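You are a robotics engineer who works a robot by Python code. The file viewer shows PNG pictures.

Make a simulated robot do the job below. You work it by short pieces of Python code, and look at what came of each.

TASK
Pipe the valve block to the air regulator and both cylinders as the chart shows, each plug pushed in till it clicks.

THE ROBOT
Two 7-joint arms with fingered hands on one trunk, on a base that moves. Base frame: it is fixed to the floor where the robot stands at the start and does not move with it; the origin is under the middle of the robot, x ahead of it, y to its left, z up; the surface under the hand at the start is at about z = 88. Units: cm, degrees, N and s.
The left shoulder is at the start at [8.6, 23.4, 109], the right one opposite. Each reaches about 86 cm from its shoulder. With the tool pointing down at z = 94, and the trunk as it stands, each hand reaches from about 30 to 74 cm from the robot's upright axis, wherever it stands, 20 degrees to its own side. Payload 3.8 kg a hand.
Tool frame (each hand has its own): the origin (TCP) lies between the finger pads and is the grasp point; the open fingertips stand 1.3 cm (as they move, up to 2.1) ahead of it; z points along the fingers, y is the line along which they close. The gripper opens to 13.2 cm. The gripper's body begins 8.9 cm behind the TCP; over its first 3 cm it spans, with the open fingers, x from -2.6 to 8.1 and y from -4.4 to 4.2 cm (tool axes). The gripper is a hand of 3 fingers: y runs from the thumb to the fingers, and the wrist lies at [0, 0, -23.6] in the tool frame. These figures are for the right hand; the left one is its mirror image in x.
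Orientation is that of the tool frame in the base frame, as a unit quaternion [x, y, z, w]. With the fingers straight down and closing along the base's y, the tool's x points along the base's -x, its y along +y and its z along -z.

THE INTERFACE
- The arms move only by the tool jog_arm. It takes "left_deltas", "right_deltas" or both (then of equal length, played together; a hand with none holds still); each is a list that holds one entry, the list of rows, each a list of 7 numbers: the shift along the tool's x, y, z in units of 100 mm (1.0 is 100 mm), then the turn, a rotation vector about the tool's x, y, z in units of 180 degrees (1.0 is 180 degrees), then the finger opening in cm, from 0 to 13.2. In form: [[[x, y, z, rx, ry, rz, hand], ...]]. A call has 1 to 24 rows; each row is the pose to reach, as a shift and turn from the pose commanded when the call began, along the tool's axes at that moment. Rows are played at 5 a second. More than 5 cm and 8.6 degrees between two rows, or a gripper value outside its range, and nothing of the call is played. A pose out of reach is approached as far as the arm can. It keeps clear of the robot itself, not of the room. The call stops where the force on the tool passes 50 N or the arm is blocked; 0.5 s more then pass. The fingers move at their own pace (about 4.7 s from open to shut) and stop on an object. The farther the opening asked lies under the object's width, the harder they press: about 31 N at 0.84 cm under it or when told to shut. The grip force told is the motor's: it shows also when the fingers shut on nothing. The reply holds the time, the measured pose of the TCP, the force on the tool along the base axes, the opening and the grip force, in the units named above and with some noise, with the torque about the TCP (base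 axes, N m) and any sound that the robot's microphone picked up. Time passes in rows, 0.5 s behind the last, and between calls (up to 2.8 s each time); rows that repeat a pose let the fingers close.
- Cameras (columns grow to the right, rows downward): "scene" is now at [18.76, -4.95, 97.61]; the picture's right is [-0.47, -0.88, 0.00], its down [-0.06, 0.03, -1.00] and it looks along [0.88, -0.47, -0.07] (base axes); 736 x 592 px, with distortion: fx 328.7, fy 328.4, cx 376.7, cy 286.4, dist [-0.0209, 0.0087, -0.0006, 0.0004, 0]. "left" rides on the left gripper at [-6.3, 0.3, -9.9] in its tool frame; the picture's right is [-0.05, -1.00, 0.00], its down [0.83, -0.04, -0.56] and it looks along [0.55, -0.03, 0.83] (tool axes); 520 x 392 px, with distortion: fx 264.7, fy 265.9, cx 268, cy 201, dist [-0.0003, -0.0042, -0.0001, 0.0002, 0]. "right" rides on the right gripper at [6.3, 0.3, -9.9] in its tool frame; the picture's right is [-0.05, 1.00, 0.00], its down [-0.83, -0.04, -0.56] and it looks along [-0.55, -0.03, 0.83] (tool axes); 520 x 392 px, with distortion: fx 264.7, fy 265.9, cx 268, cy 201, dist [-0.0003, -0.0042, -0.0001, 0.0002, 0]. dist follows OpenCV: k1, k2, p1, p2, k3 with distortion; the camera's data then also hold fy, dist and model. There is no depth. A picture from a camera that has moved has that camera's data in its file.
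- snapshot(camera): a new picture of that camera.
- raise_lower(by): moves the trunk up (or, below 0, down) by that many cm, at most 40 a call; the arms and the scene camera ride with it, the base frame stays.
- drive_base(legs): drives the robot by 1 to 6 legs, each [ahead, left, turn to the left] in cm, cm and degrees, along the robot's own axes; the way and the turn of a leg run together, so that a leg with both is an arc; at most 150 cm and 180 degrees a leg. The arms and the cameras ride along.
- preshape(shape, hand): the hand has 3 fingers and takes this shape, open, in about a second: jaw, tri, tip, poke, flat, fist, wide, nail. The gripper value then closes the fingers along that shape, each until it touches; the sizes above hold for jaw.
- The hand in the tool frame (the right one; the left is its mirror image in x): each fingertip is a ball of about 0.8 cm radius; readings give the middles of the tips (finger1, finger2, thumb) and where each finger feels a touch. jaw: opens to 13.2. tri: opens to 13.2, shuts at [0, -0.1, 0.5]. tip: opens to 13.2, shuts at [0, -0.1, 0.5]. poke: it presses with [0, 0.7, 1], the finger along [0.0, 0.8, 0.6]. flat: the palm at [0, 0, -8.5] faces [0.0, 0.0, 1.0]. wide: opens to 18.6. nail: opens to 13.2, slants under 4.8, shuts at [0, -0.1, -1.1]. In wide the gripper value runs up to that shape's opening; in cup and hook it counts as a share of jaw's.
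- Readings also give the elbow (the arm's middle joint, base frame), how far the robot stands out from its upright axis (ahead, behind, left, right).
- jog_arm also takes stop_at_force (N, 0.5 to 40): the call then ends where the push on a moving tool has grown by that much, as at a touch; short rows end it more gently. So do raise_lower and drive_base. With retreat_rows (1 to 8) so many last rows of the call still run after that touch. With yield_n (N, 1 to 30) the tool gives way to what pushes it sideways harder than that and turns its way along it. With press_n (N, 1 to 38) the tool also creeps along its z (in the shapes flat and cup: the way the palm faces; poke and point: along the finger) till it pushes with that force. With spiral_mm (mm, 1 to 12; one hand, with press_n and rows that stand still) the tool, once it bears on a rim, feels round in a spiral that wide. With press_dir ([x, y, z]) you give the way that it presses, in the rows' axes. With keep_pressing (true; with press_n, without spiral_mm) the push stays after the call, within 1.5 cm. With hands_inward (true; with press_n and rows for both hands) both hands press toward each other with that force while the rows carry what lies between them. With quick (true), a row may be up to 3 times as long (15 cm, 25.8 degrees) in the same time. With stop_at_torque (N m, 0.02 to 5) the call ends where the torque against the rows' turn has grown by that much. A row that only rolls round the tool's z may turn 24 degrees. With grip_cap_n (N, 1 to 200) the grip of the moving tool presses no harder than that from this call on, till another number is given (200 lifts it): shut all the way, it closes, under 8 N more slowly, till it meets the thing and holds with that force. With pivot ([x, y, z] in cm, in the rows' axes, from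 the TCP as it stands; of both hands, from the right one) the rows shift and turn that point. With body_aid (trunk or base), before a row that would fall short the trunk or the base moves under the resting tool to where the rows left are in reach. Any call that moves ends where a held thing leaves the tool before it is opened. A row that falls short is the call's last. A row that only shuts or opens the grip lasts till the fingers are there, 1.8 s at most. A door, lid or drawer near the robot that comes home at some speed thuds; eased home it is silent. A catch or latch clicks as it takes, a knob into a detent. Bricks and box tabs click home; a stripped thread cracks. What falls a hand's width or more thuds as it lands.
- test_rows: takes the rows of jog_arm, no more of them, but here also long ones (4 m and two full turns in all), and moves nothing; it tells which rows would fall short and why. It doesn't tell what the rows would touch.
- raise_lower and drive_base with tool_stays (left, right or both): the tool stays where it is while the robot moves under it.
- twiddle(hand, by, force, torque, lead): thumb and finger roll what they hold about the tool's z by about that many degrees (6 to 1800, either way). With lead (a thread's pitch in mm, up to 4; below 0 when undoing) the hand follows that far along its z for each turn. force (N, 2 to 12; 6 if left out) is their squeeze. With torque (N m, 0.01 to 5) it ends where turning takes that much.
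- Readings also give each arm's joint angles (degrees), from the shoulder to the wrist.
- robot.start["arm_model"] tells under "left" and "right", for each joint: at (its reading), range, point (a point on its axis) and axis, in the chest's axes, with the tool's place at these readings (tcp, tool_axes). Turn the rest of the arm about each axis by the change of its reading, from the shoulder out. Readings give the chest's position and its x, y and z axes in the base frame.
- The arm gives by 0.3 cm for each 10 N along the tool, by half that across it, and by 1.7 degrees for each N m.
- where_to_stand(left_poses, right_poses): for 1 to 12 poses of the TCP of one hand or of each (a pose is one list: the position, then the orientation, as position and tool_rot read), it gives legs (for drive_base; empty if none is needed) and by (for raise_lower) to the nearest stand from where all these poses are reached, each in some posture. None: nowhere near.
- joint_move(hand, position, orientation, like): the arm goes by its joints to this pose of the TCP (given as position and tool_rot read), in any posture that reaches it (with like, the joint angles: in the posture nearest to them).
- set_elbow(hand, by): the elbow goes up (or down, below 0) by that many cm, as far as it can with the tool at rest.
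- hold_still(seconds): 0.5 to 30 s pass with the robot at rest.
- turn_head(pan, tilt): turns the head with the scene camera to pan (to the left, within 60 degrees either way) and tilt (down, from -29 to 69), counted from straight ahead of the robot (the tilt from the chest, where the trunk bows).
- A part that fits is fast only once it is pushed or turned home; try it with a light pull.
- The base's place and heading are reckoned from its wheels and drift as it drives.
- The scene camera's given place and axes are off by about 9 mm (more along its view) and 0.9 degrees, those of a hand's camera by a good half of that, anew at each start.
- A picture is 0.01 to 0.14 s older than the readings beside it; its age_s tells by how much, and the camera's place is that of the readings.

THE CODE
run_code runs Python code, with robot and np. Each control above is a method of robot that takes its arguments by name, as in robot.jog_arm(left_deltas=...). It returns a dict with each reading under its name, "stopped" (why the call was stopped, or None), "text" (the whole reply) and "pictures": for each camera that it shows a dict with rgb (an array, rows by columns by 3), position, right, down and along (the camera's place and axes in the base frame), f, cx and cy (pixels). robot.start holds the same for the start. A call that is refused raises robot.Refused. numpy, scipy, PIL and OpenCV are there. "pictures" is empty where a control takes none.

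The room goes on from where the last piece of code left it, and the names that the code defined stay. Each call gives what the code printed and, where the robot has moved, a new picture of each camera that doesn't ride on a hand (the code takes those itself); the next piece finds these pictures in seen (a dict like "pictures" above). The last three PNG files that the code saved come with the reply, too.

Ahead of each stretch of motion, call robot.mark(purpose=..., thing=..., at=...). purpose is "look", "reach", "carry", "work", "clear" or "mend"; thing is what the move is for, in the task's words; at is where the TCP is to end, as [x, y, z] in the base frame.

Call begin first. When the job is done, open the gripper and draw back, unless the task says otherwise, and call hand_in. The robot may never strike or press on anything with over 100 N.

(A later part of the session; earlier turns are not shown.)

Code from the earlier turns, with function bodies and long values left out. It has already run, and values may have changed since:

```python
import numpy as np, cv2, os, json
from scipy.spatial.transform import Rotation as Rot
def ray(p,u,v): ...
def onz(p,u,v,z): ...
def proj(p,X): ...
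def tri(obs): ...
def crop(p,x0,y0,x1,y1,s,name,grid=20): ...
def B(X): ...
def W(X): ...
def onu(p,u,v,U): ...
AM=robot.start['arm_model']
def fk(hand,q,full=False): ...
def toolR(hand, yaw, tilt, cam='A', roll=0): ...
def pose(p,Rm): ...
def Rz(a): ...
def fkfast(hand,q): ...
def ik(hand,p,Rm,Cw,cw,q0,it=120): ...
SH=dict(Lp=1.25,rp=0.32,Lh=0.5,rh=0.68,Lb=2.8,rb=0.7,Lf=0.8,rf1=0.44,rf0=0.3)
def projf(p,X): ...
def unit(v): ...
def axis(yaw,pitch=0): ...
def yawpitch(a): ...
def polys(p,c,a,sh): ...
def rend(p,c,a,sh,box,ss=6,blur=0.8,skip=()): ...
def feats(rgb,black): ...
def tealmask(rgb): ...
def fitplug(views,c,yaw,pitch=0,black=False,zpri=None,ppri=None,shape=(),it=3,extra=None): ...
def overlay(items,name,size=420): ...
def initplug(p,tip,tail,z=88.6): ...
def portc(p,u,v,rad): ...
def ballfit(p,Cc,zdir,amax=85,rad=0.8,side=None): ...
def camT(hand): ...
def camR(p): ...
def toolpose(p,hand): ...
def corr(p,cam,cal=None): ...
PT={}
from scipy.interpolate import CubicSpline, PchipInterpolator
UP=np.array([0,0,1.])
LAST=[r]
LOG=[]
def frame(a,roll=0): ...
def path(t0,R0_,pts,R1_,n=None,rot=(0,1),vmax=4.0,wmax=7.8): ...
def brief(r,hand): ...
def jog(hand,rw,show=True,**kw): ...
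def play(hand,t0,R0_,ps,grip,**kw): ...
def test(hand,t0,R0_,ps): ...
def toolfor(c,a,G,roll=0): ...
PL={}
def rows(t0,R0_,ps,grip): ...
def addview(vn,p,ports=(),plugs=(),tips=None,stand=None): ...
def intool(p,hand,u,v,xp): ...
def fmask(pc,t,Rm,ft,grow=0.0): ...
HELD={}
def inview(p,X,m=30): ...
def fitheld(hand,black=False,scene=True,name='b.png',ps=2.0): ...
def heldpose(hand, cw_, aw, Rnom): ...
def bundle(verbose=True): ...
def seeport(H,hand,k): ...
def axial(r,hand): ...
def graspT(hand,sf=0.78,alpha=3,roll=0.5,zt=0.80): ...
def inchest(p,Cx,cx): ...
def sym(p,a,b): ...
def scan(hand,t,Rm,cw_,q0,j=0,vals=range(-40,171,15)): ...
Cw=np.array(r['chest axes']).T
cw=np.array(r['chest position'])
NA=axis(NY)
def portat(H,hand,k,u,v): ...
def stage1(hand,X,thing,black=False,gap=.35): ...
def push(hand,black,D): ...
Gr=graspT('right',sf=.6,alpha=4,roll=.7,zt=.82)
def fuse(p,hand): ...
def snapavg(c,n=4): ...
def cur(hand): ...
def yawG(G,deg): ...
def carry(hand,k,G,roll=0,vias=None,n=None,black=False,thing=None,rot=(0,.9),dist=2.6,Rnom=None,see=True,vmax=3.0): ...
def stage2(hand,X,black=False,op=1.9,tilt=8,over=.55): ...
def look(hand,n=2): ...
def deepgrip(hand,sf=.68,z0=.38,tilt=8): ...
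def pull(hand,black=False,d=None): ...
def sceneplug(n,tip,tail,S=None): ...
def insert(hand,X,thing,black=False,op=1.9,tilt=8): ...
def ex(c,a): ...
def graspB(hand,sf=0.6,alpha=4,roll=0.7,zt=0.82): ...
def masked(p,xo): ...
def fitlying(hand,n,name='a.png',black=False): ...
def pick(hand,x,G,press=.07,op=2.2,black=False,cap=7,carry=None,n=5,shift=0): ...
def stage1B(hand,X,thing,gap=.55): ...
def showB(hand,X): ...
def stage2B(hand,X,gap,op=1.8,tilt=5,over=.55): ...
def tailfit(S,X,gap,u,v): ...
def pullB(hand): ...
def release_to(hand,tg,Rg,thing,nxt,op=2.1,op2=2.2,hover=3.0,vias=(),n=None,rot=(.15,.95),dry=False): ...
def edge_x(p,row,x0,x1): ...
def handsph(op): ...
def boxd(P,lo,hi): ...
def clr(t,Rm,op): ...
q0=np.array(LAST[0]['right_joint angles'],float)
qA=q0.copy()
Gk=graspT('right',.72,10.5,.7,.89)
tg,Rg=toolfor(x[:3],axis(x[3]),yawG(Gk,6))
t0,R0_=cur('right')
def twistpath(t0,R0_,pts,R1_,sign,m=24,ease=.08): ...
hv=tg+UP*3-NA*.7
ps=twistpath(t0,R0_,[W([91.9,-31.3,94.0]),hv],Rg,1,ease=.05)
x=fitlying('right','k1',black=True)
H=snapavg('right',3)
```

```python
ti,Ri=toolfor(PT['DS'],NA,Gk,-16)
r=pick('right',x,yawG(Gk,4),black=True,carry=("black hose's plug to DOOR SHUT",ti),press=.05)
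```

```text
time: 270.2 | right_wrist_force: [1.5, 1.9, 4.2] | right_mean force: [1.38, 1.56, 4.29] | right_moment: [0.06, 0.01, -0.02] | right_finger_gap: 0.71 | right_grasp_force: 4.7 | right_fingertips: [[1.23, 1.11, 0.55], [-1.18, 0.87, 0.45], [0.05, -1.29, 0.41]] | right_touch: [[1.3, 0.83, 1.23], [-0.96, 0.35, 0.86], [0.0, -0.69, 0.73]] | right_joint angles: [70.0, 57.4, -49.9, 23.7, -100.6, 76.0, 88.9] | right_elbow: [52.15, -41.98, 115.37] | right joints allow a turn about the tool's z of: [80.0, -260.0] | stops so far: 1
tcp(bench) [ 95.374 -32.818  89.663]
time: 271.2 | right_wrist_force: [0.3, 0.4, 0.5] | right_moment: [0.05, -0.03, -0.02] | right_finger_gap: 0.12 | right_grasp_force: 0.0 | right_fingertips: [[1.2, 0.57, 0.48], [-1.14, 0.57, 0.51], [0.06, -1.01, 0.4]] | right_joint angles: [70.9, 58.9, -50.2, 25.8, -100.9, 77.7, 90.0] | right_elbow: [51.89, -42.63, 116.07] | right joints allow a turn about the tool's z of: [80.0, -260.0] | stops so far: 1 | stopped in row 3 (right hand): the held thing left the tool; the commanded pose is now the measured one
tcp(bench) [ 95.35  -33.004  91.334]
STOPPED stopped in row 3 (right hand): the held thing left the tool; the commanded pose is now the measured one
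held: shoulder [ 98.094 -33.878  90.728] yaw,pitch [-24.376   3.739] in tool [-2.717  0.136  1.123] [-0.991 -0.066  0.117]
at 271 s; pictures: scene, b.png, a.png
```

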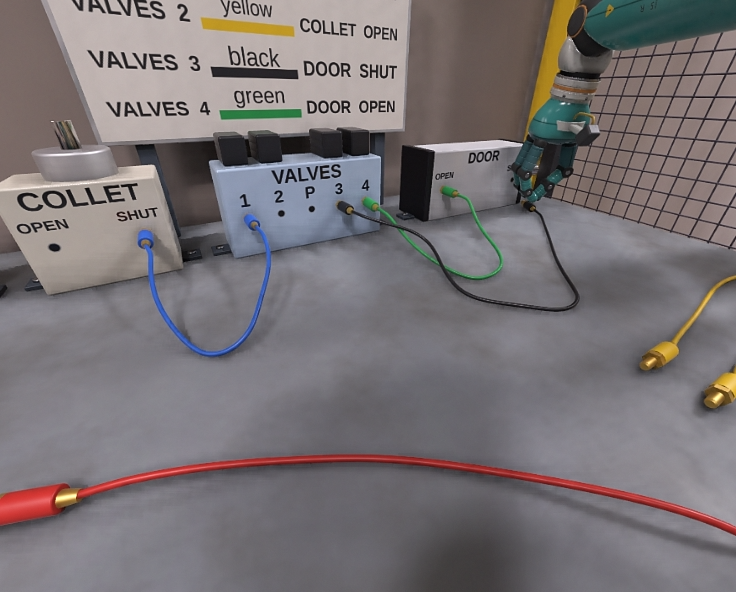

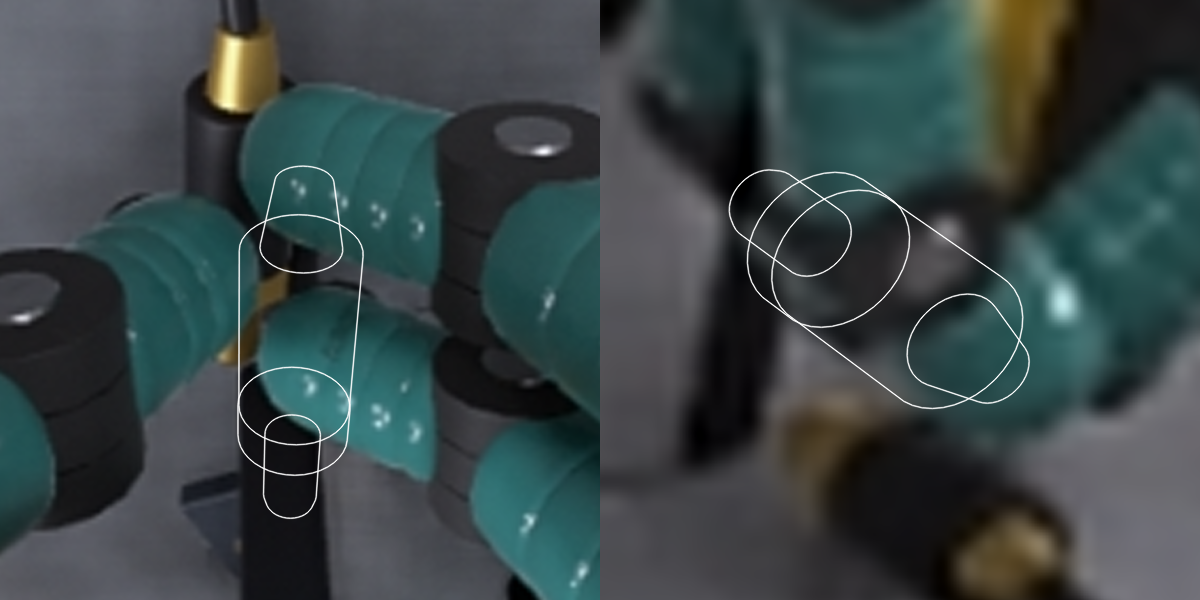

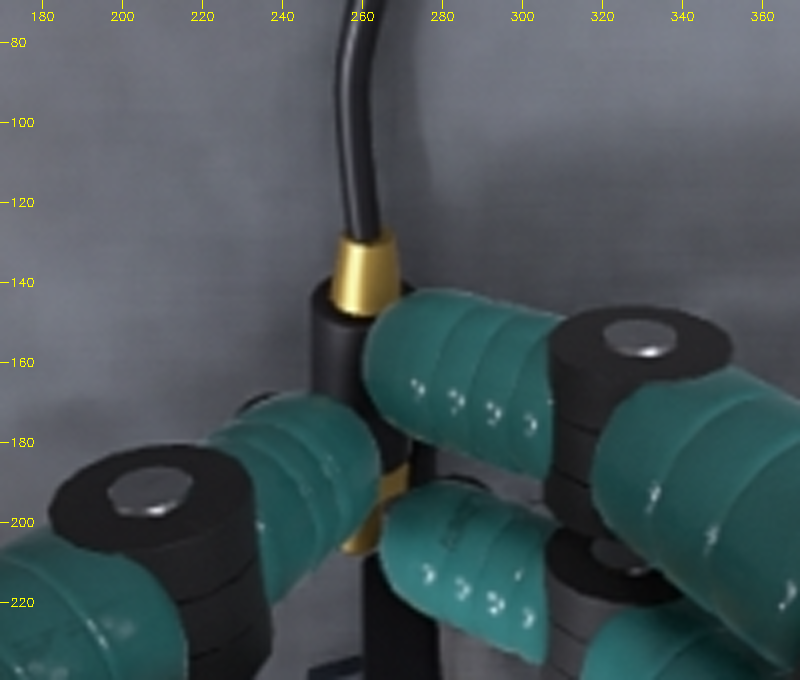

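```python
Hhov=H
for h,t,Rm,r in LOG:
    if t[2]<90.2 and r[h+'_grasp_force']>2:
        print(h,r['time'],B(t),'tilt',round(np.degrees(np.arccos(-Rm[2,2])),1),'gap',r[h+'_finger_gap'],'F',r[h+'_grasp_force'],axial(r,h),[f[1] for f in r[h+'_fingertips']],r.get(h+'_touch'))
Hc,Sc,t,Rm,H,S=look('right',3);crop(H,0,0,520,392,2,'b.png',20)
```

```text
left 16.6 [82.404 36.571 89.54 ] tilt 11.0 gap 0.89 F 4.6 [0.969 1.166 4.25 ] [0.98, 0.99, -1.4] [[-1.1, 0.61, 0.9], [1.14, 0.37, 0.78], [-0.07, -0.89, 0.75]]
left 17.7 [82.402 36.569 89.54 ] tilt 11.0 gap 0.89 F 4.5 [0.595 1.049 3.62 ] [0.98, 0.99, -1.4] [[-1.14, 0.59, 0.98], [1.1, 0.45, 0.76], [-0.13, -0.96, 0.77]]
left 48.4 [77.283 24.548 89.502] tilt 3.1 gap 0.9 F 24.9 [-3.058  0.332  6.87 ] [1.11, 1.18, -1.02] [[-0.87, 0.8, 0.79], [1.25, 0.68, 0.72], [0.0, -0.53, 0.45]]
left 53.8 [77.438 24.242 89.345] tilt 3.0 gap 0.86 F 6.6 [-1.162  0.427  3.2  ] [1.4, 1.44, -1.08] [[-1.17, 0.99, 0.85], [1.15, 0.78, 0.69], [0.02, -0.49, 0.67]]
right 88.1 [77.449 16.522 89.476] tilt 4.3 gap 0.76 F 5.6 [-0.206  0.075  0.61 ] [1.29, 1.07, -1.28] [[0.99, 0.86, 0.79], [-1.21, 0.56, 0.65], [0.0, -0.61, 0.65]]
right 153.6 [80.007 16.084 89.454] tilt 4.1 gap 0.91 F 6.3 [1.048 0.525 3.25 ] [1.33, 1.21, -1.34] [[1.01, 0.75, 0.82], [-1.19, 0.65, 0.69], [0.1, -0.73, 0.77]]
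right 219.3 [ 78.088 -23.851  89.559] tilt 4.0 gap 0.75 F 6.7 [-2.319  0.105  4.83 ] [1.06, 1.16, -1.22] [[1.06, 0.46, 0.66], [-1.16, 0.9, 1.08], [0.17, -0.54, 0.62]]
right 250.5 [ 74.72  -23.298  89.584] tilt 3.9 gap 0.78 F 7.1 [-2.866 -0.141  6.15 ] [1.18, 1.27, -1.24] [[1.09, 0.64, 0.7], [-1.41, 1.04, 1.26], [-0.02, -0.62, 0.55]]
right 270.2 [ 95.374 -32.818  89.663] tilt 10.6 gap 0.71 F 4.7 [0.654 1.977 4.29 ] [1.11, 0.87, -1.29] [[1.3, 0.83, 1.23], [-0.96, 0.35, 0.86], [0.0, -0.69, 0.73]]
at 271 s; pictures: b.png
```

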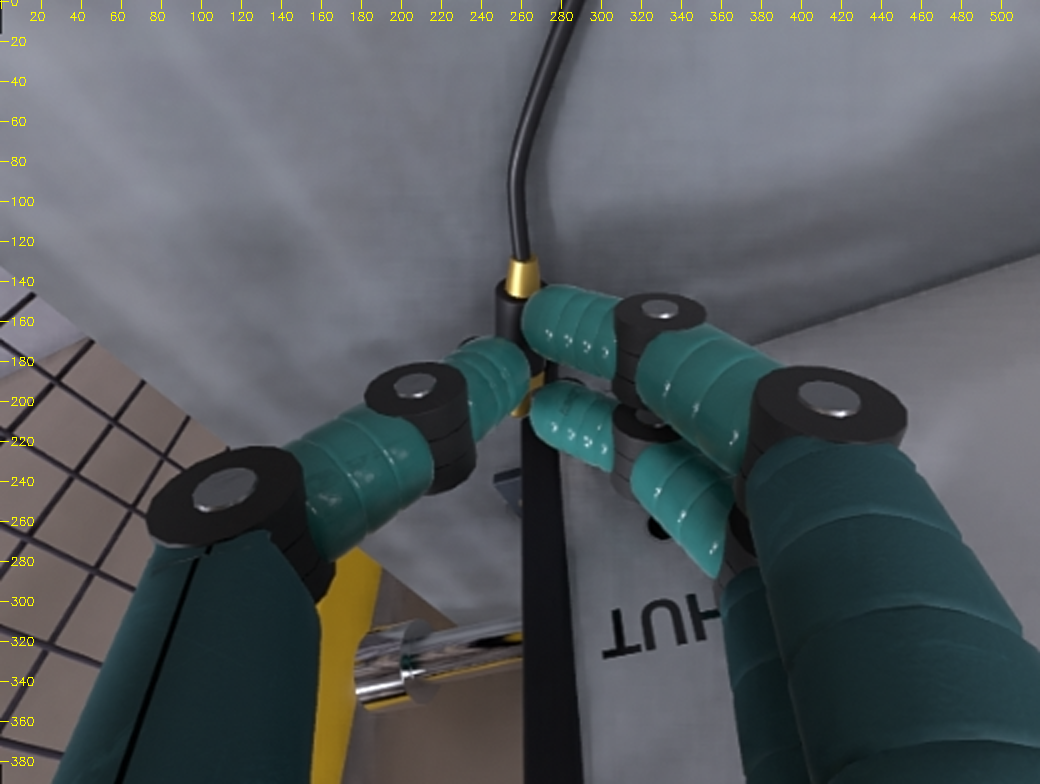

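```python
print(SH)
x0=np.r_[W([97.087,-33.817,88.64]),-24.6,0]
th_,Rh_=toolpose(Hhov,'right');Hh=fmask(corr(Hhov,'right'),th_,Rh_,[[1.18,1.94,.51],[-1.22,1.94,.6],[.03,-2.03,.37]])
xa=fitplug([Hh],x0[:3],x0[3],black=True,ppri=(0,.1),it=4);print('hover free z',B(xa[:3]),xa[3:])
xb=fitplug([Hc],x0[:3],x0[3],black=True,zpri=(88.64,.002),ppri=(0,.1),it=4);print('now',B(xb[:3]),xb[3:])
xc=fitplug([Hc],xb[:3],xb[3],black=True,ppri=(0,.1),it=4);print('now free z',B(xc[:3]),xc[3:])
xd=fitplug([Hc,Sc],xb[:3],xb[3],black=True,ppri=(0,.1),it=4);print('with scene',B(xd[:3]),xd[3:])
overlay([(Hc,xb),(Sc,xb)],'a.png',500)
t0,R0_=cur('right')
for al,ro in [(6,0),(7,1),(8,1),(8,2.5),(9,2.5),(10,3)]:
    G=yawG(graspT('right',.62,al,ro,.8),6);tg,Rg=toolfor(xb[:3],axis(xb[3]),G)
    print(al,ro,B(tg),clr(tg,Rg,2.0),test('right',t0,R0_,[(tg+UP*1.8,Rg),(tg-UP*.2,Rg)]).split('\n')[0])
```

```text
{'Lp': 1.3, 'rp': 0.34, 'Lh': 0.5, 'rh': 0.67, 'Lb': 2.8, 'rb': 0.66, 'Lf': 0.82, 'rf1': 0.44, 'rf0': 0.3}
hover free z [ 97.096 -33.819  88.628] [-24.526   0.089]
now [ 97.211 -34.165  88.64 ] [-24.806   0.058]
now free z [ 97.071 -34.086  88.893] [-24.501   0.04 ]
with scene [ 97.196 -34.156  88.668] [-24.749   0.161]
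6 0 [ 95.547 -33.341  89.436] (np.float64(0.08), np.float64(0.01)) right hand would fall short: row 1, 2 (row 1: the arm is stretched; short by 0.3 cm and 3.0 degrees; the last pose is in reach with the trunk moved by -5.0 cm; with body_aid the robot looks for a place from which the rows are in reach)
7 1 [ 95.535 -33.351  89.435] (np.float64(0.19), np.float64(0.02)) right hand would fall short: row 2 (row 2: the arm is stretched; short by 1.8 cm and 2.0 degrees; the last pose is in reach with the trunk moved by -5.0 cm; with body_aid the robot looks for a place from which the rows are in reach)
8 1 [ 95.53  -33.348  89.433] (np.float64(0.27), np.float64(0.0)) right hand would fall short: row 2 (row 2: the arm is stretched; short by 1.8 cm and 1.0 degrees; the last pose is in reach with the trunk moved by -15.0 cm; with body_aid the robot looks for a place from which the rows are in reach)
8 2.5 [ 95.521 -33.367  89.434] (np.float64(0.32), np.float64(0.03)) right hand would fall short: row 2 (row 2: the arm is stretched; short by 1.8 cm and 2.0 degrees; the last pose is in reach with the trunk moved by -5.0 cm; with body_aid the robot looks for a place from which the rows are in reach)
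9 2.5 [ 95.516 -33.365  89.432] (np.float64(0.4), np.float64(0.03)) right hand would fall short: row 2 (row 2: the arm is stretched; short by 1.7 cm and 1.0 degrees; the last pose is in reach with the trunk moved by -10.0 cm; with body_aid the robot looks for a place from which the rows are in reach)
10 3 [ 95.509 -33.369  89.43 ] (np.float64(0.46), np.float64(0.01)) right hand would fall short: row 2 (row 2: the arm is stretched; short by 1.0 cm and 0.0 degrees; the last pose is in reach with the trunk moved by -10.0 cm; with body_aid the robot looks for a place from which the rows are in reach)
at 271 s; pictures: scene, a.png
```

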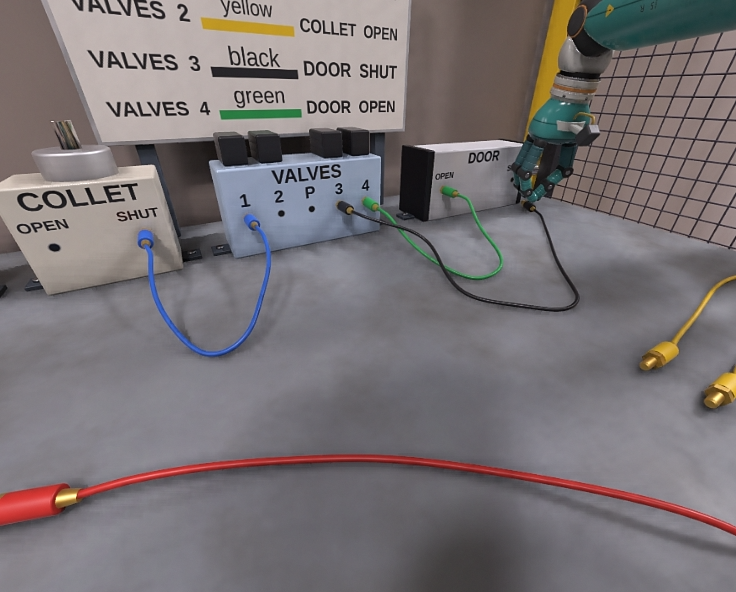

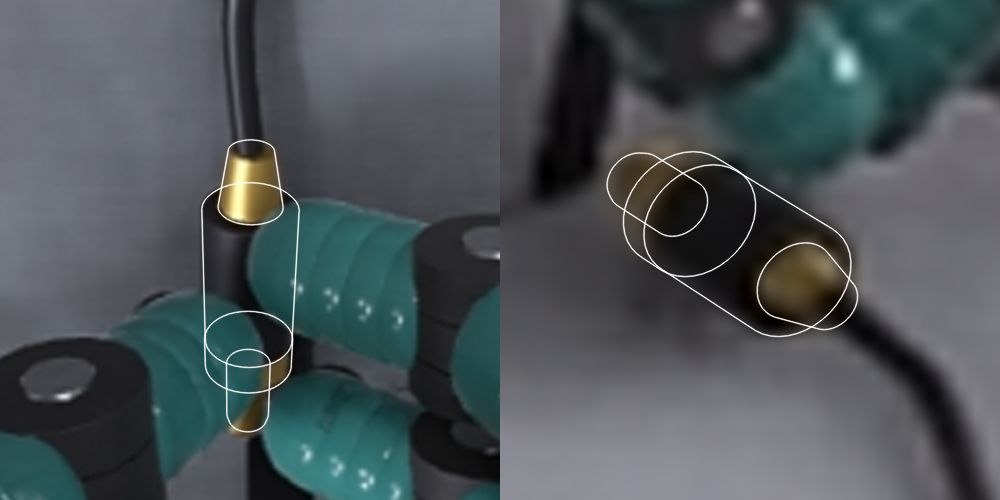

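```python
st=robot.start
for k in st:
    if 'chest' in k or 'stands' in k or 'trunk' in k: print(k,st[k])
seenk=set()
for h,t,Rm,r in LOG:
    key=tuple(np.round(r['trunk travel left (down, up)']))+tuple(np.round(r['robot x, y, heading']))
    if key not in seenk:
        seenk.add(key);print(r['time'],r['trunk travel left (down, up)'],r['robot x, y, heading'],r['chest position'],r['chest axes'][0],r['stands out'])
print(st['text'][:3000])
print(AM['right']['point'] if 'point' in AM['right'] else AM['right'].keys())
```

```text
trunk travel left (down, up) [-38.1, 10.0]
stands out [69.5, 28.0, 37.7, 52.8]
chest position [3.92, -0.0, 108.09]
chest axes [[0.8982, 0.0, -0.4396], [0.0, 1.0, 0.0], [0.4396, 0.0, 0.8982]]
12.8 [-48.2, -0.1] [38.69, 4.89, -23.4] [36.97, 5.44, 118.39] [0.9105, -0.3967, -0.117] [54.1, 28.0, 50.7, 49.6]
37.5 [-48.2, -0.1] [38.7, 4.88, -23.5] [36.93, 5.56, 118.43] [0.9105, -0.3968, -0.1165] [66.1, 28.0, 33.4, 49.6]
63.7 [-48.2, -0.1] [45.12, 8.87, -23.9] [43.6, 9.9, 118.37] [0.9101, -0.3976, -0.117] [61.6, 28.0, 30.5, 49.6]
time: 0.0
left_position: [60.81, 10.53, 98.59]
left_tool_rot: [0.0, 1.0, 0.0, 0.0]
left_wrist_force: [1.0, -0.1, 0.0]
left_moment: [-0.01, -0.02, 0.01]
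left_finger_gap: 13.17
left_grasp_force: 0.1
left_shape: jaw
left_fingertips: [[-1.17, 7.42, 0.52], [1.19, 7.39, 0.42], [-0.01, -7.45, 0.41]]
left_joint angles: [117.5, 43.1, -60.9, 65.6, -89.9, 106.9, -40.7]
left_elbow: [40.07, 30.36, 113.78]
right_position: [44.7, -35.29, 98.74]
right_tool_rot: [0.0, 1.0, -0.001, 0.0]
right_wrist_force: [0.9, -0.6, -0.7]
right_moment: [0.0, 0.01, -0.01]
right_finger_gap: 13.21
right_grasp_force: 0.0
right_shape: jaw
right_fingertips: [[1.21, 7.4, 0.49], [-1.18, 7.33, 0.48], [0.01, -7.53, 0.38]]
right_joint angles: [8.1, 138.5, 15.1, 103.7, -47.2, 72.7, 113.8]
right_elbow: [17.39, -44.83, 129.38]
trunk travel left (down, up): [-38.1, 10.0]
robot x, y, heading: [-0.25, -0.28, -0.0]
stands out: [69.5, 28.0, 37.7, 52.8]
chest position: [3.92, -0.0, 108.09]
chest axes: [[0.8982, 0.0, -0.4396], [0.0, 1.0, 0.0], [0.4396, 0.0, 0.8982]]
head pan, tilt: [-28.3, 4.2]
[[2.0, -17.39, 0.0], [2.29, -24.29, 0.02], [1.58, -30.71, 7.21], [2.65, -45.01, 24.89], [11.8, -43.08, 28.36], [30.32, -35.28, 30.74], [32.74, -35.28, 25.8]]
at 271 s; pictures: none, as the robot has not moved
```

```python
print(B(S['position']),B(cw))
loc=Cw.T@(np.array(S['position'])-cw);print(loc)
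s0=st['pictures']['scene'];C0=np.array(st['chest axes']).T;print(C0.T@(np.array(s0['position'])-st['chest position']))
C5=Rz(-23.6)@Rot.from_euler('y',17,degrees=True).as_matrix();c5=cw+W([3.3,0,-5])
print(B(c5+C5@loc))
for al,ro in [(4,.7),(5,1)]:
    G=yawG(graspT('right',.65,al,ro,.82),7);tg,Rg=toolfor(xb[:3],axis(xb[3]),G);print(al,clr(tg,Rg,2.0),ik('right',tg,Rg,C5,c5,qA))
for ro in (10,20,30):
    tg,Rg=toolfor(PT['AIR']+NA*.5,NA,Gr,ro);print(ro,ik('right',tg,Rg,C5,c5,qA))
```

```text
[ 57.543  21.018 106.41 ] [ 36.169  26.262 118.37 ]
[22.663 -5.094 -9.373]
[17.936 -4.95  -2.889]
[58.365 21.036 97.78 ]
4 (np.float64(0.05), np.float64(0.1)) (array([ 88.284,  68.431, -73.303,  28.766, -81.048,  82.964,  87.17 ]), np.float64(1.6758116906701664e-14), array([ 67.058, -19.912, 114.215]))
5 (np.float64(0.14), np.float64(0.09)) (array([ 87.247,  70.384, -72.511,  32.602, -80.943,  81.654,  88.919]), np.float64(7.32410687763558e-15), array([ 66.234, -20.737, 114.336]))
10 (array([118.407, -10.777, -67.211,   2.   , -87.344,  79.752, 126.573]), np.float64(1.4806390885088152), array([ 70.536,  21.024, 115.749]))
20 (array([112.733,   0.724, -67.668,  21.946, -82.476,  74.763, 133.078]), np.float64(2.7605958383111312e-14), array([ 72.607,  17.552, 115.084]))
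30 (array([105.166,  11.305, -64.079,  41.746, -83.176,  67.246, 138.931]), np.float64(2.905646888066043e-14), array([ 75.059,  10.988, 112.747]))
at 271 s; pictures: none, as the robot has not moved
```

```python
PL['k1']=xb
Gk=graspT('right',.66,4.5,.9,.82)
tg,Rg=toolfor(xb[:3],axis(xb[3]),yawG(Gk,8))
robot.mark(purpose="mend",thing="black hose's fallen plug",at=tg.tolist())
r=robot.raise_lower(by=-4,tool_stays='both',stop_at_force=8);LAST[0]=r;print(r['text'])
Cw=np.array(r['chest axes']).T;cw=np.array(r['chest position'])
t0,R0_=cur('right');print(B(t0))
print(clr(tg,Rg,2.0),test('right',t0,R0_,[(tg+UP*1.8,Rg),(tg-UP*.2,Rg)]).split('\n')[0])
```

```text
time: 274.2
left_position: [89.96, 24.62, 104.24]
left_tool_rot: [0.957, -0.284, 0.05, 0.012]
left_wrist_force: [-0.2, 0.0, 0.6]
left_moment: [0.0, 0.0, -0.01]
left_finger_gap: 4.05
left_grasp_force: 0.0
left_shape: tip
left_fingertips: [[-1.22, 2.81, 0.47], [1.24, 2.82, 0.44], [-0.12, -2.83, 0.48]]
left_joint angles: [85.1, 105.1, -49.6, 131.9, -70.4, 88.4, 132.4]
left_elbow: [77.52, 53.64, 125.2]
right_position: [74.64, -67.95, 91.34]
right_tool_rot: [0.371, 0.924, -0.027, 0.089]
right_wrist_force: [0.5, 0.4, 0.5]
right_moment: [0.0, -0.03, 0.01]
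right_finger_gap: 0.0
right_grasp_force: 3.0
right_shape: jaw
right_fingertips: [[1.15, 0.26, 0.37], [-1.22, 0.31, 0.58], [-0.04, -0.66, 0.41]]
right_joint angles: [72.0, 73.9, -45.5, 48.8, -98.2, 82.1, 100.5]
right_elbow: [48.09, -46.39, 113.56]
trunk travel left (down, up): [-44.3, 3.8]
robot x, y, heading: [45.11, 8.87, -23.9]
stands out: [60.8, 28.0, 61.4, 64.0]
chest position: [46.31, 8.8, 115.09]
chest axes: [[0.8809, -0.3849, -0.2756], [0.4004, 0.9164, 0.0], [0.2526, -0.1103, 0.9613]]
head pan, tilt: [-30.0, 30.1]
stops so far: 1
[ 95.348 -33.018  91.355]
(np.float64(0.17), np.float64(0.09)) every row is in reach
at 274 s; pictures: scene
```

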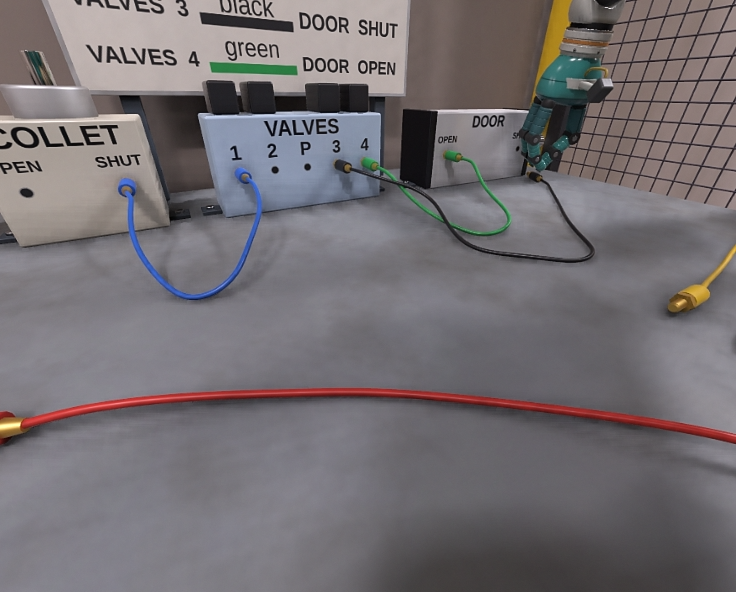

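```python
t0,R0_=cur('right')
r=play('right',t0,R0_,path(t0,R0_,[tg+UP*1.6-NA*.15],Rg,n=4),2.1)
x=fitlying('right','k1',black=True)
H=snapavg('right',3);crop(H,0,0,520,392,2,'b.png',20)
Hc,Sc,t,Rm,H,S=look('right',3)
xc=fitplug([Hc],x[:3],x[3],black=True,ppri=(0,.1),it=4);print('free z',B(xc[:3]),xc[3:])
```

```text
time: 276.2 | right_wrist_force: [-0.4, 0.1, 0.3] | right_moment: [0.0, 0.01, 0.05] | right_finger_gap: 2.04 | right_grasp_force: 0.2 | right_fingertips: [[1.19, 1.71, 0.63], [-1.2, 1.82, 0.57], [-0.1, -1.87, 0.44]] | right_joint angles: [81.4, 66.9, -48.5, 30.9, -100.4, 88.5, 87.5] | right_elbow: [52.93, -44.84, 114.11] | right joints allow a turn about the tool's z of: [80.0, -260.0] | stops so far: 1
tcp(bench) [ 95.464 -33.182  91.538]
k1 [ 97.167 -34.101  88.64 ] [-25.792   0.058] moved [-0.044  0.064 -0.001] -1.0
free z [ 97.172 -34.11   88.619] [-25.993   0.114]
at 276 s; pictures: scene, a.png, b.png
```

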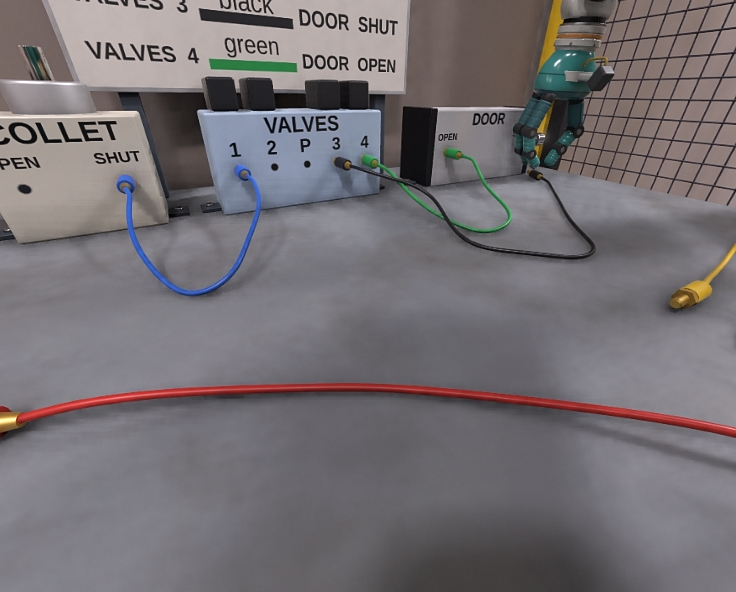

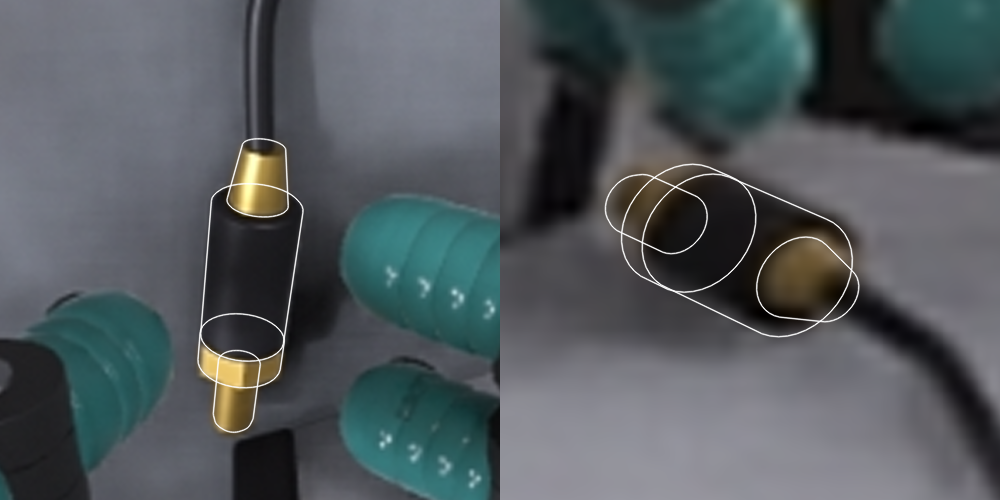

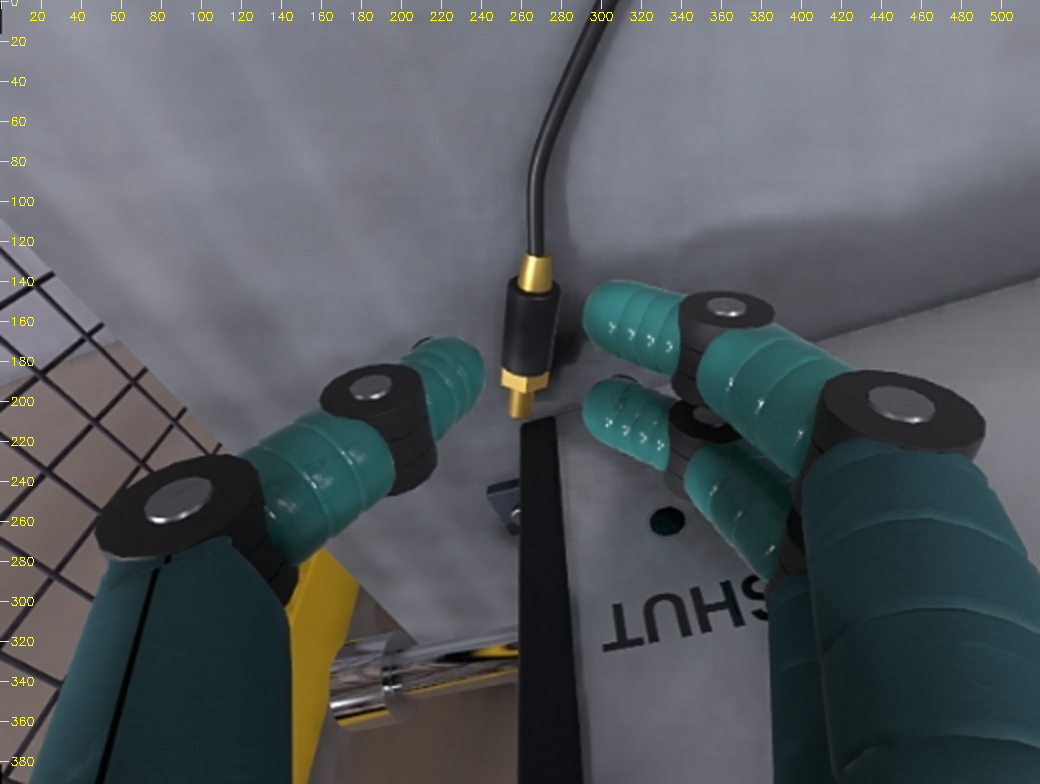

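```python
Hhov2=H;X2=seeport(H,'right','DS')
def grab(hand,x,G,press=.12,op=2.1,cap=7,n=4):
    c=x[:3].copy();c[2]=88.64;tg,Rg=toolfor(c,axis(x[3]),G);t0,R0_=cur(hand);h=t0[2]-tg[2]
    ps=path(t0,R0_,([tg+UP*max(1.4,h*.5)] if h>1.8 else [])+[tg-UP*press],Rg,n=n,rot=(0,.5));print('aim',B(tg-UP*press))
    r=play(hand,t0,R0_,ps+[ps[-1]]*2,[op]*(len(ps)+1)+[0.0],grip_cap_n=cap)
    HELD[hand]=(Rg.T@(c-tg)+[0,0,.03],Rg.T@axis(x[3]))
    ft=np.array(r[hand+'_fingertips']);s=ft[:2,1].mean()-ft[2,1];print('span',s,axial(r,hand))
    return r[hand+'_grasp_force']>3 and 2.34<s<3.0 and r[hand+'_position'][2]<89.65
def lift(hand,thing,at,black=False,d=(0,0,1.8)):
    robot.mark(purpose="carry",thing=thing,at=[float(v) for v in at])
    t0,R0_=cur(hand);r=play(hand,t0,R0_,path(t0,R0_,[t0+W(d)],R0_,n=3),0.0)
    x,H,S=fitheld(hand,black=black,scene=False);crop(H,170,70,370,240,4,'a.png');return r
ti,Ri=toolfor(PT['DS'],NA,Gk,-12)
ok=grab('right',x,yawG(Gk,7),press=.15)
if ok: lift('right',"black hose's plug to DOOR SHUT",ti,True,(-.3,.1,1.8))
else: crop(snapavg('right',2),170,70,370,240,4,'a.png')
```

```text
port DS px 333.4 260.2 r 8.0 seen at [ 99.099 -31.361  92.982] off [-0.011  0.153 -0.019]
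aim [ 95.485 -33.247  89.308]
time: 278.7 | right_wrist_force: [0.6, 0.8, 3.2] | right_mean force: [0.67, 0.82, 3.57] | right_moment: [0.04, -0.01, -0.06] | right_finger_gap: 0.68 | right_grasp_force: 6.9 | right_fingertips: [[1.17, 1.33, 0.39], [-1.22, 1.25, 0.47], [-0.04, -1.11, 0.43]] | right_touch: [[1.22, 0.93, 1.0], [-0.88, 0.58, 0.68], [-0.11, -0.5, 0.54]] | right_joint angles: [80.2, 65.2, -48.5, 28.5, -100.1, 86.6, 87.7] | right_elbow: [53.57, -44.61, 113.23] | right joints allow a turn about the tool's z of: [80.0, -260.0] | stops so far: 1
tcp(bench) [ 95.492 -33.157  89.491]
span 2.4000000000000004 [0.293 1.018 3.57 ]
time: 279.7 | right_wrist_force: [0.9, 0.5, -0.1] | right_moment: [0.01, 0.0, -0.02] | right_finger_gap: 0.49 | right_grasp_force: 4.8 | right_fingertips: [[1.19, 1.32, 0.59], [-1.17, 1.1, 0.54], [-0.01, -1.22, 0.36]] | right_touch: [[0.94, 0.69, 0.67], [-1.01, 0.53, 0.72], [0.02, -0.55, 0.69]] | right_joint angles: [80.4, 67.4, -48.3, 32.1, -99.8, 88.5, 89.5] | right_elbow: [52.62, -45.06, 114.04] | right joints allow a turn about the tool's z of: [80.0, -260.0] | stops so far: 1
tcp(bench) [ 95.133 -33.214  91.108]
held: shoulder [ 96.86  -34.045  90.208] yaw,pitch [-27.467  -1.289] in tool [-1.829 -0.256  1.034] [-0.983 -0.157  0.093]
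at 280 s; pictures: scene, b.png, a.png
```

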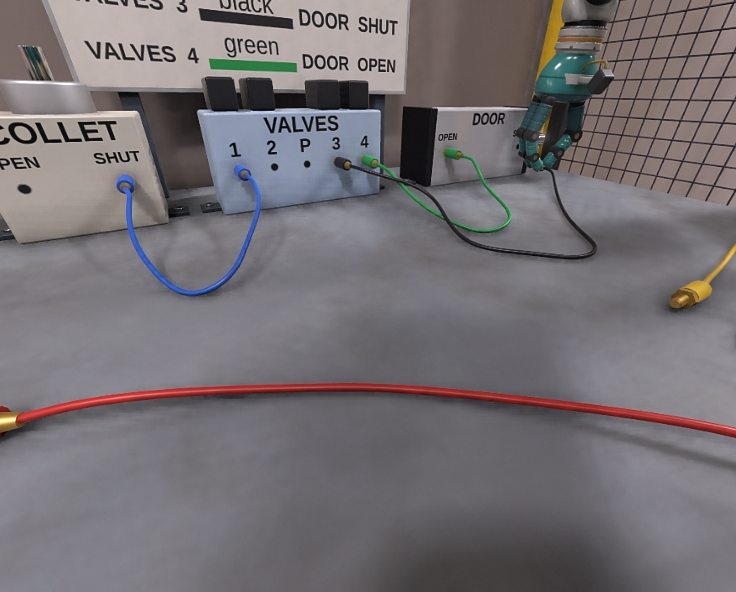

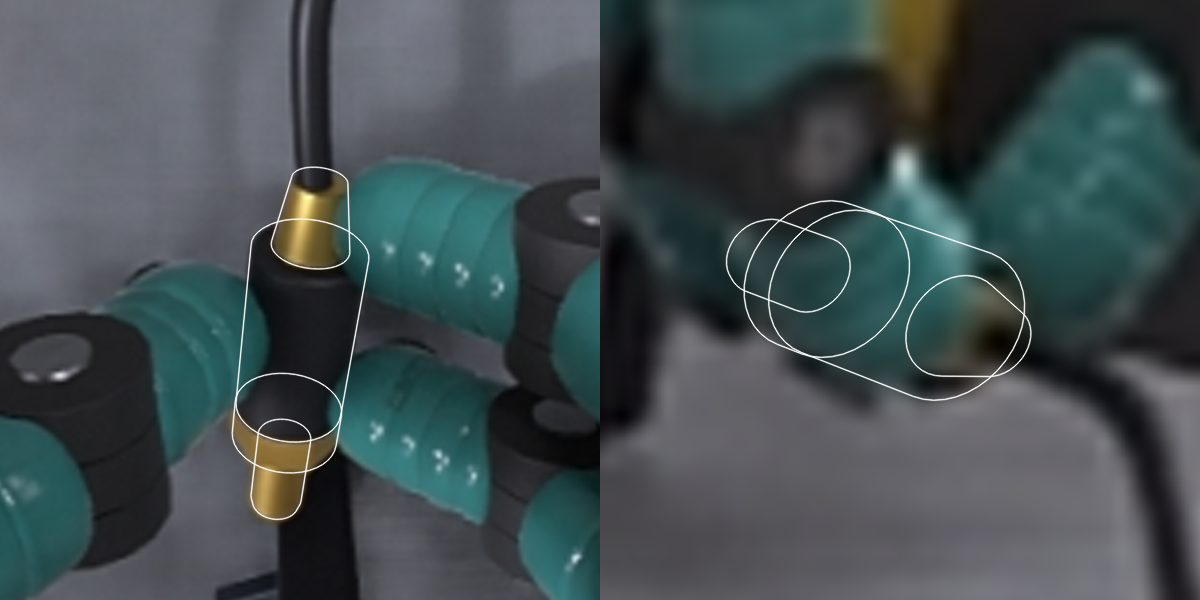

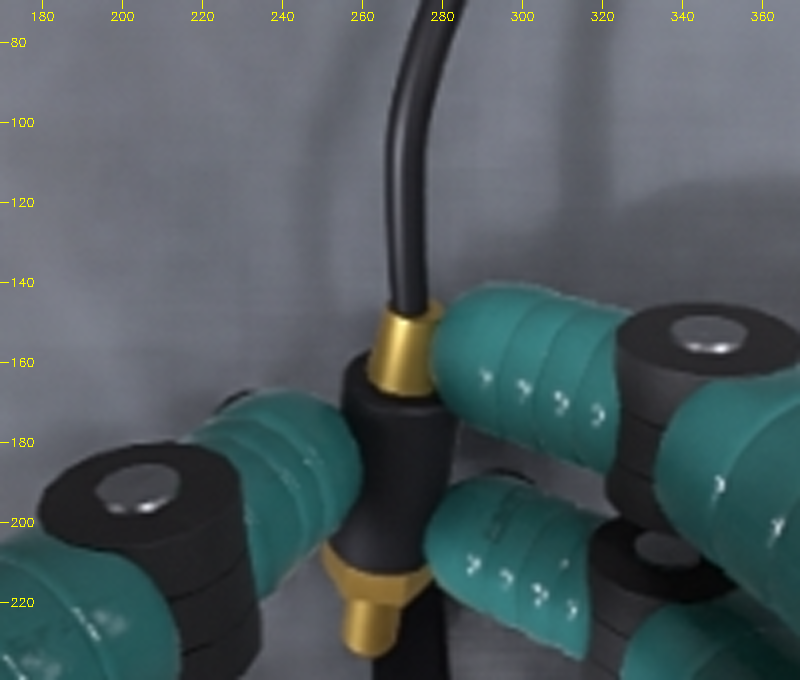

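```python
PT['DS']=W([99.1,-31.36,92.98])
H,X=carry('right','DS',Gk,-8,[(94.75,-32.3,92.7)],n=9,black=True,thing="black hose's plug to DOOR SHUT")
```

```text
9 every row is in reach
time: 281.9 | right_wrist_force: [0.1, -0.5, 0.8] | right_moment: [-0.01, 0.02, -0.05] | right_finger_gap: 0.53 | right_grasp_force: 5.0 | right_fingertips: [[1.19, 1.32, 0.59], [-1.17, 1.1, 0.54], [-0.01, -1.22, 0.36]] | right_touch: [[0.9, 0.74, 0.64], [-0.99, 0.46, 0.79], [-0.16, -0.6, 0.69]] | right_joint angles: [77.1, 75.0, -49.2, 53.5, -100.5, 88.9, 76.0] | right_elbow: [48.87, -46.27, 115.08] | right joints allow a turn about the tool's z of: [100.0, -240.0] | stops so far: 1
tcp(bench) [ 94.59  -31.331  93.928]
aim [ 94.565 -31.302  93.836]
held: shoulder [ 96.536 -31.402  93.055] yaw,pitch [-0.031 -0.295] in tool [-1.834 -0.257  1.059] [-0.983 -0.151  0.102]
port DS px 258.4 244.9 r 6.4 seen at [ 99.098 -31.487  92.984] off [-0.002 -0.127  0.004]
at 282 s; pictures: scene, b.png, a.png
```

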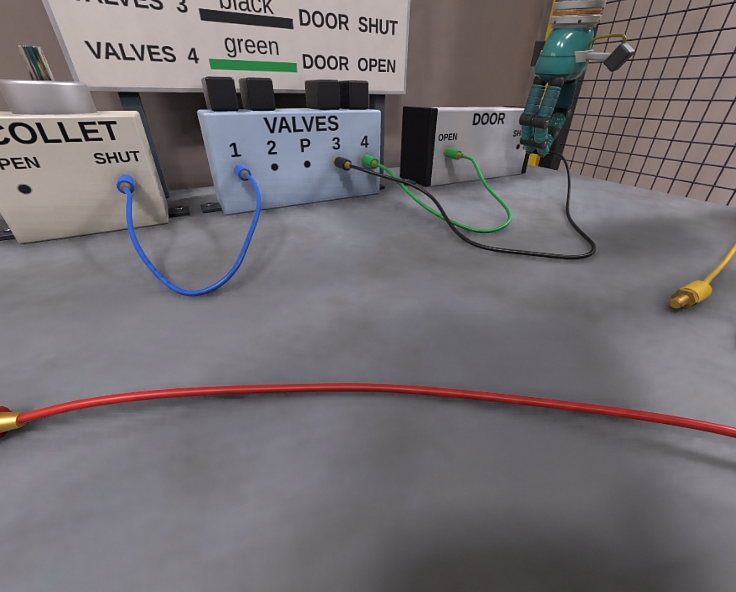

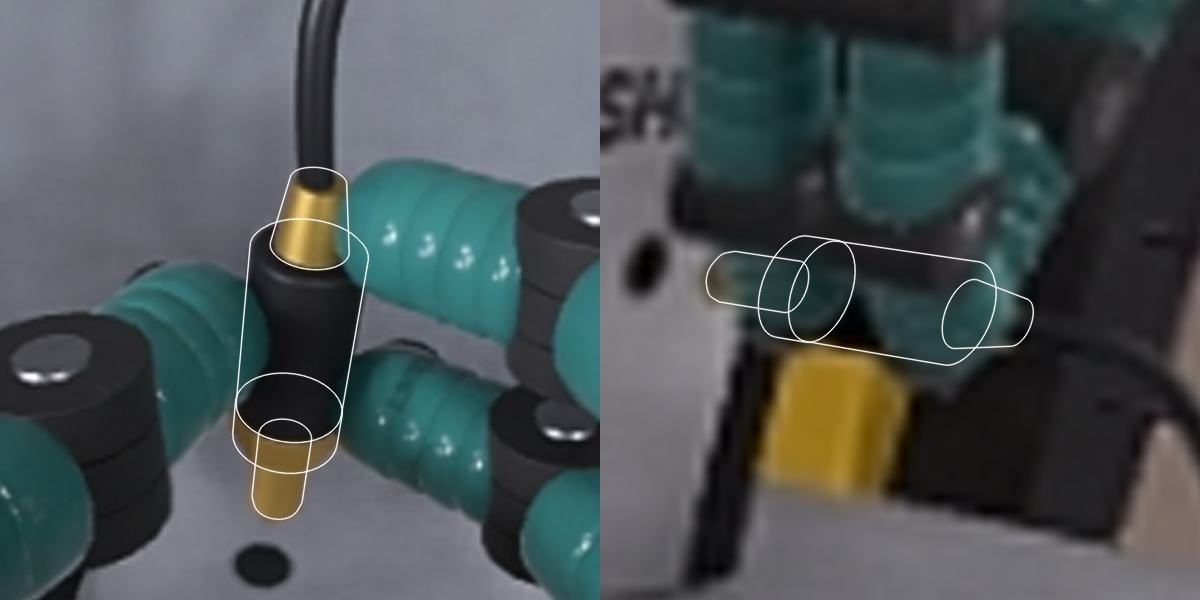

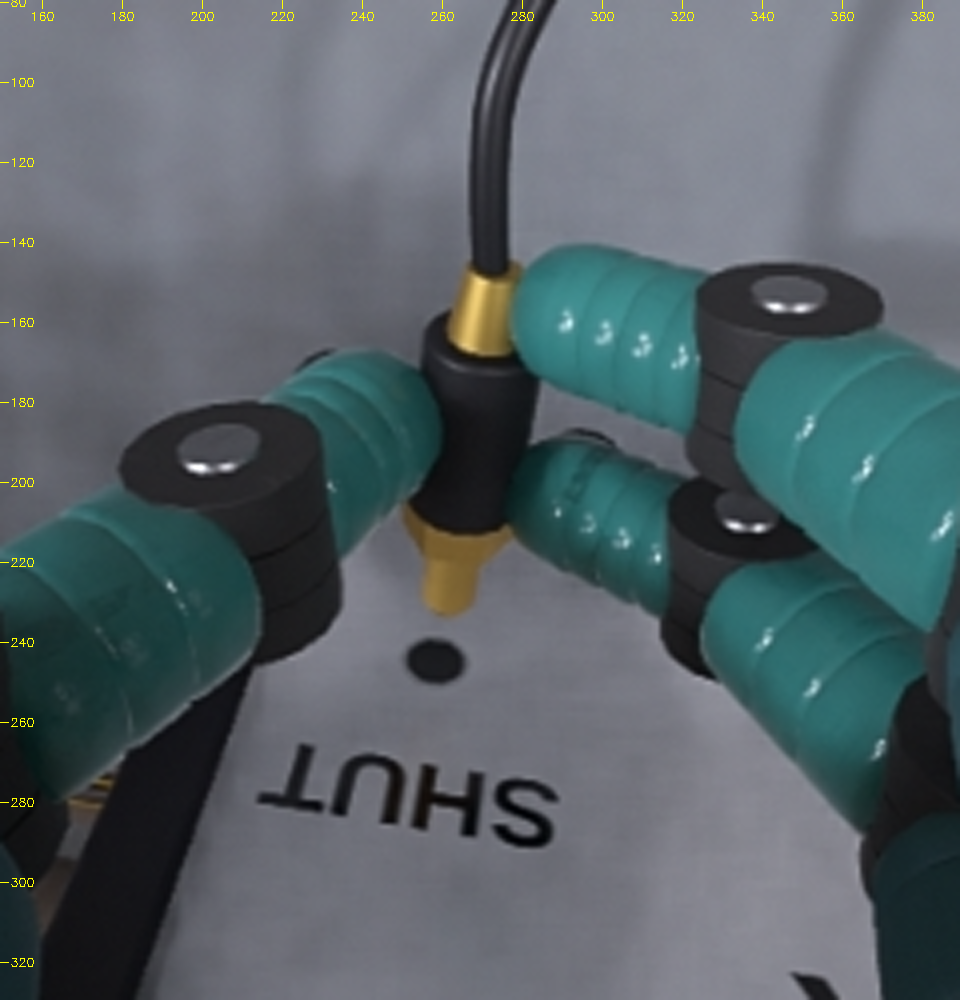

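```python
S=snapavg('scene',8);Sc=corr(S,'scene')
u,v=projf(Sc,X)[0];uu,vv,rr=portc(S,u,v,4);print(u,v,uu,vv,rr)
t,Rm=cur('right');c=t+Rm@HELD['right'][0];a=Rm@HELD['right'][1]
print('tip',projf(Sc,c+a*1.15),'tail hose',projf(Sc,c-a*4.2), 'px/cm',Sc['f']/((X-Sc['position'])@Sc['along']))
crop(S,505,128,575,168,16,'a.png',5)
Hc,Sc2,t,Rm,H,S2=look('right',3)
xf=fitplug([Hc],c,0,0,black=True,ppri=(0,.5),it=4);print('free',B(xf[:3]),xf[3:])
for k in ['2','P','CO']:
    u,v=projf(Sc,PT[k])[0];uu,vv,rr=portc(S,u,v,6);print(k,uu-u,vv-v)
```

```text
517.6253644943287 146.30056869860533 517.7293195759316 145.95177817962625 2.084022862577854
tip [[524.116 147.03 ]] tail hose [[552.105 151.442]] px/cm 5.791031884948281
free [ 96.65  -31.41   92.935] [-0.102  0.825]
2 -0.22002001622263379 0.15670102491833404
P -0.2684602806297107 0.13280027563556018
CO 0.15439611635834893 0.18543018026025493
at 282 s; pictures: a.png
```

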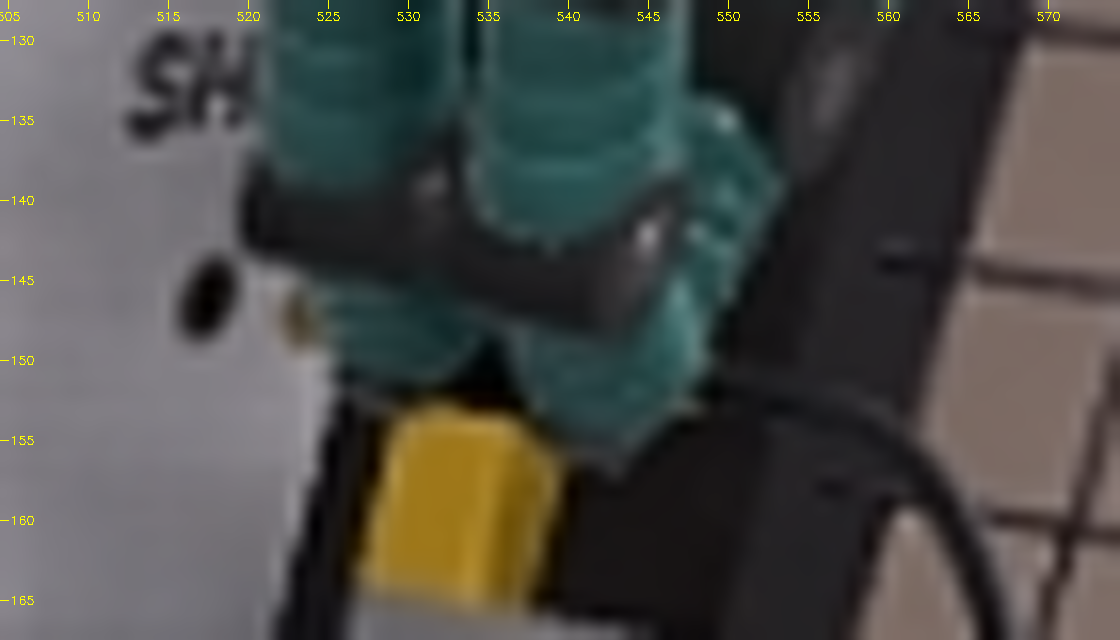

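```python
X=W([99.05,-31.47,93.06])
x,H,S=stage1('right',X,"black hose's plug into DOOR SHUT",black=True,gap=.5)
```

```text
time: 284.1 | right_wrist_force: [-3.9, 2.4, -0.6] | right_moment: [0.03, 0.05, 0.02] | right_finger_gap: 0.64 | right_grasp_force: 6.6 | right_fingertips: [[1.19, 1.32, 0.59], [-1.19, 1.17, 0.52], [-0.07, -1.06, 0.42]] | right_touch: [[0.89, 0.86, 0.68], [-1.08, 0.52, 0.81], [-0.15, -0.44, 0.55]] | right_joint angles: [81.4, 70.2, -50.6, 44.2, -102.8, 89.0, 71.9] | right_elbow: [51.65, -45.4, 114.75] | right joints allow a turn about the tool's z of: [100.0, -240.0] | stops so far: 1
tcp(bench) [ 96.36  -31.47   93.906]
force [-4.53  0.67 -0.6 ]
held: shoulder [ 98.249 -31.476  92.959] yaw,pitch [ 0.328 -2.143] in tool [-1.787 -0.18   1.114] [-0.981 -0.142  0.129]
gap to face 0.8010408344713088
at 284 s; pictures: scene, b.png, a.png
```

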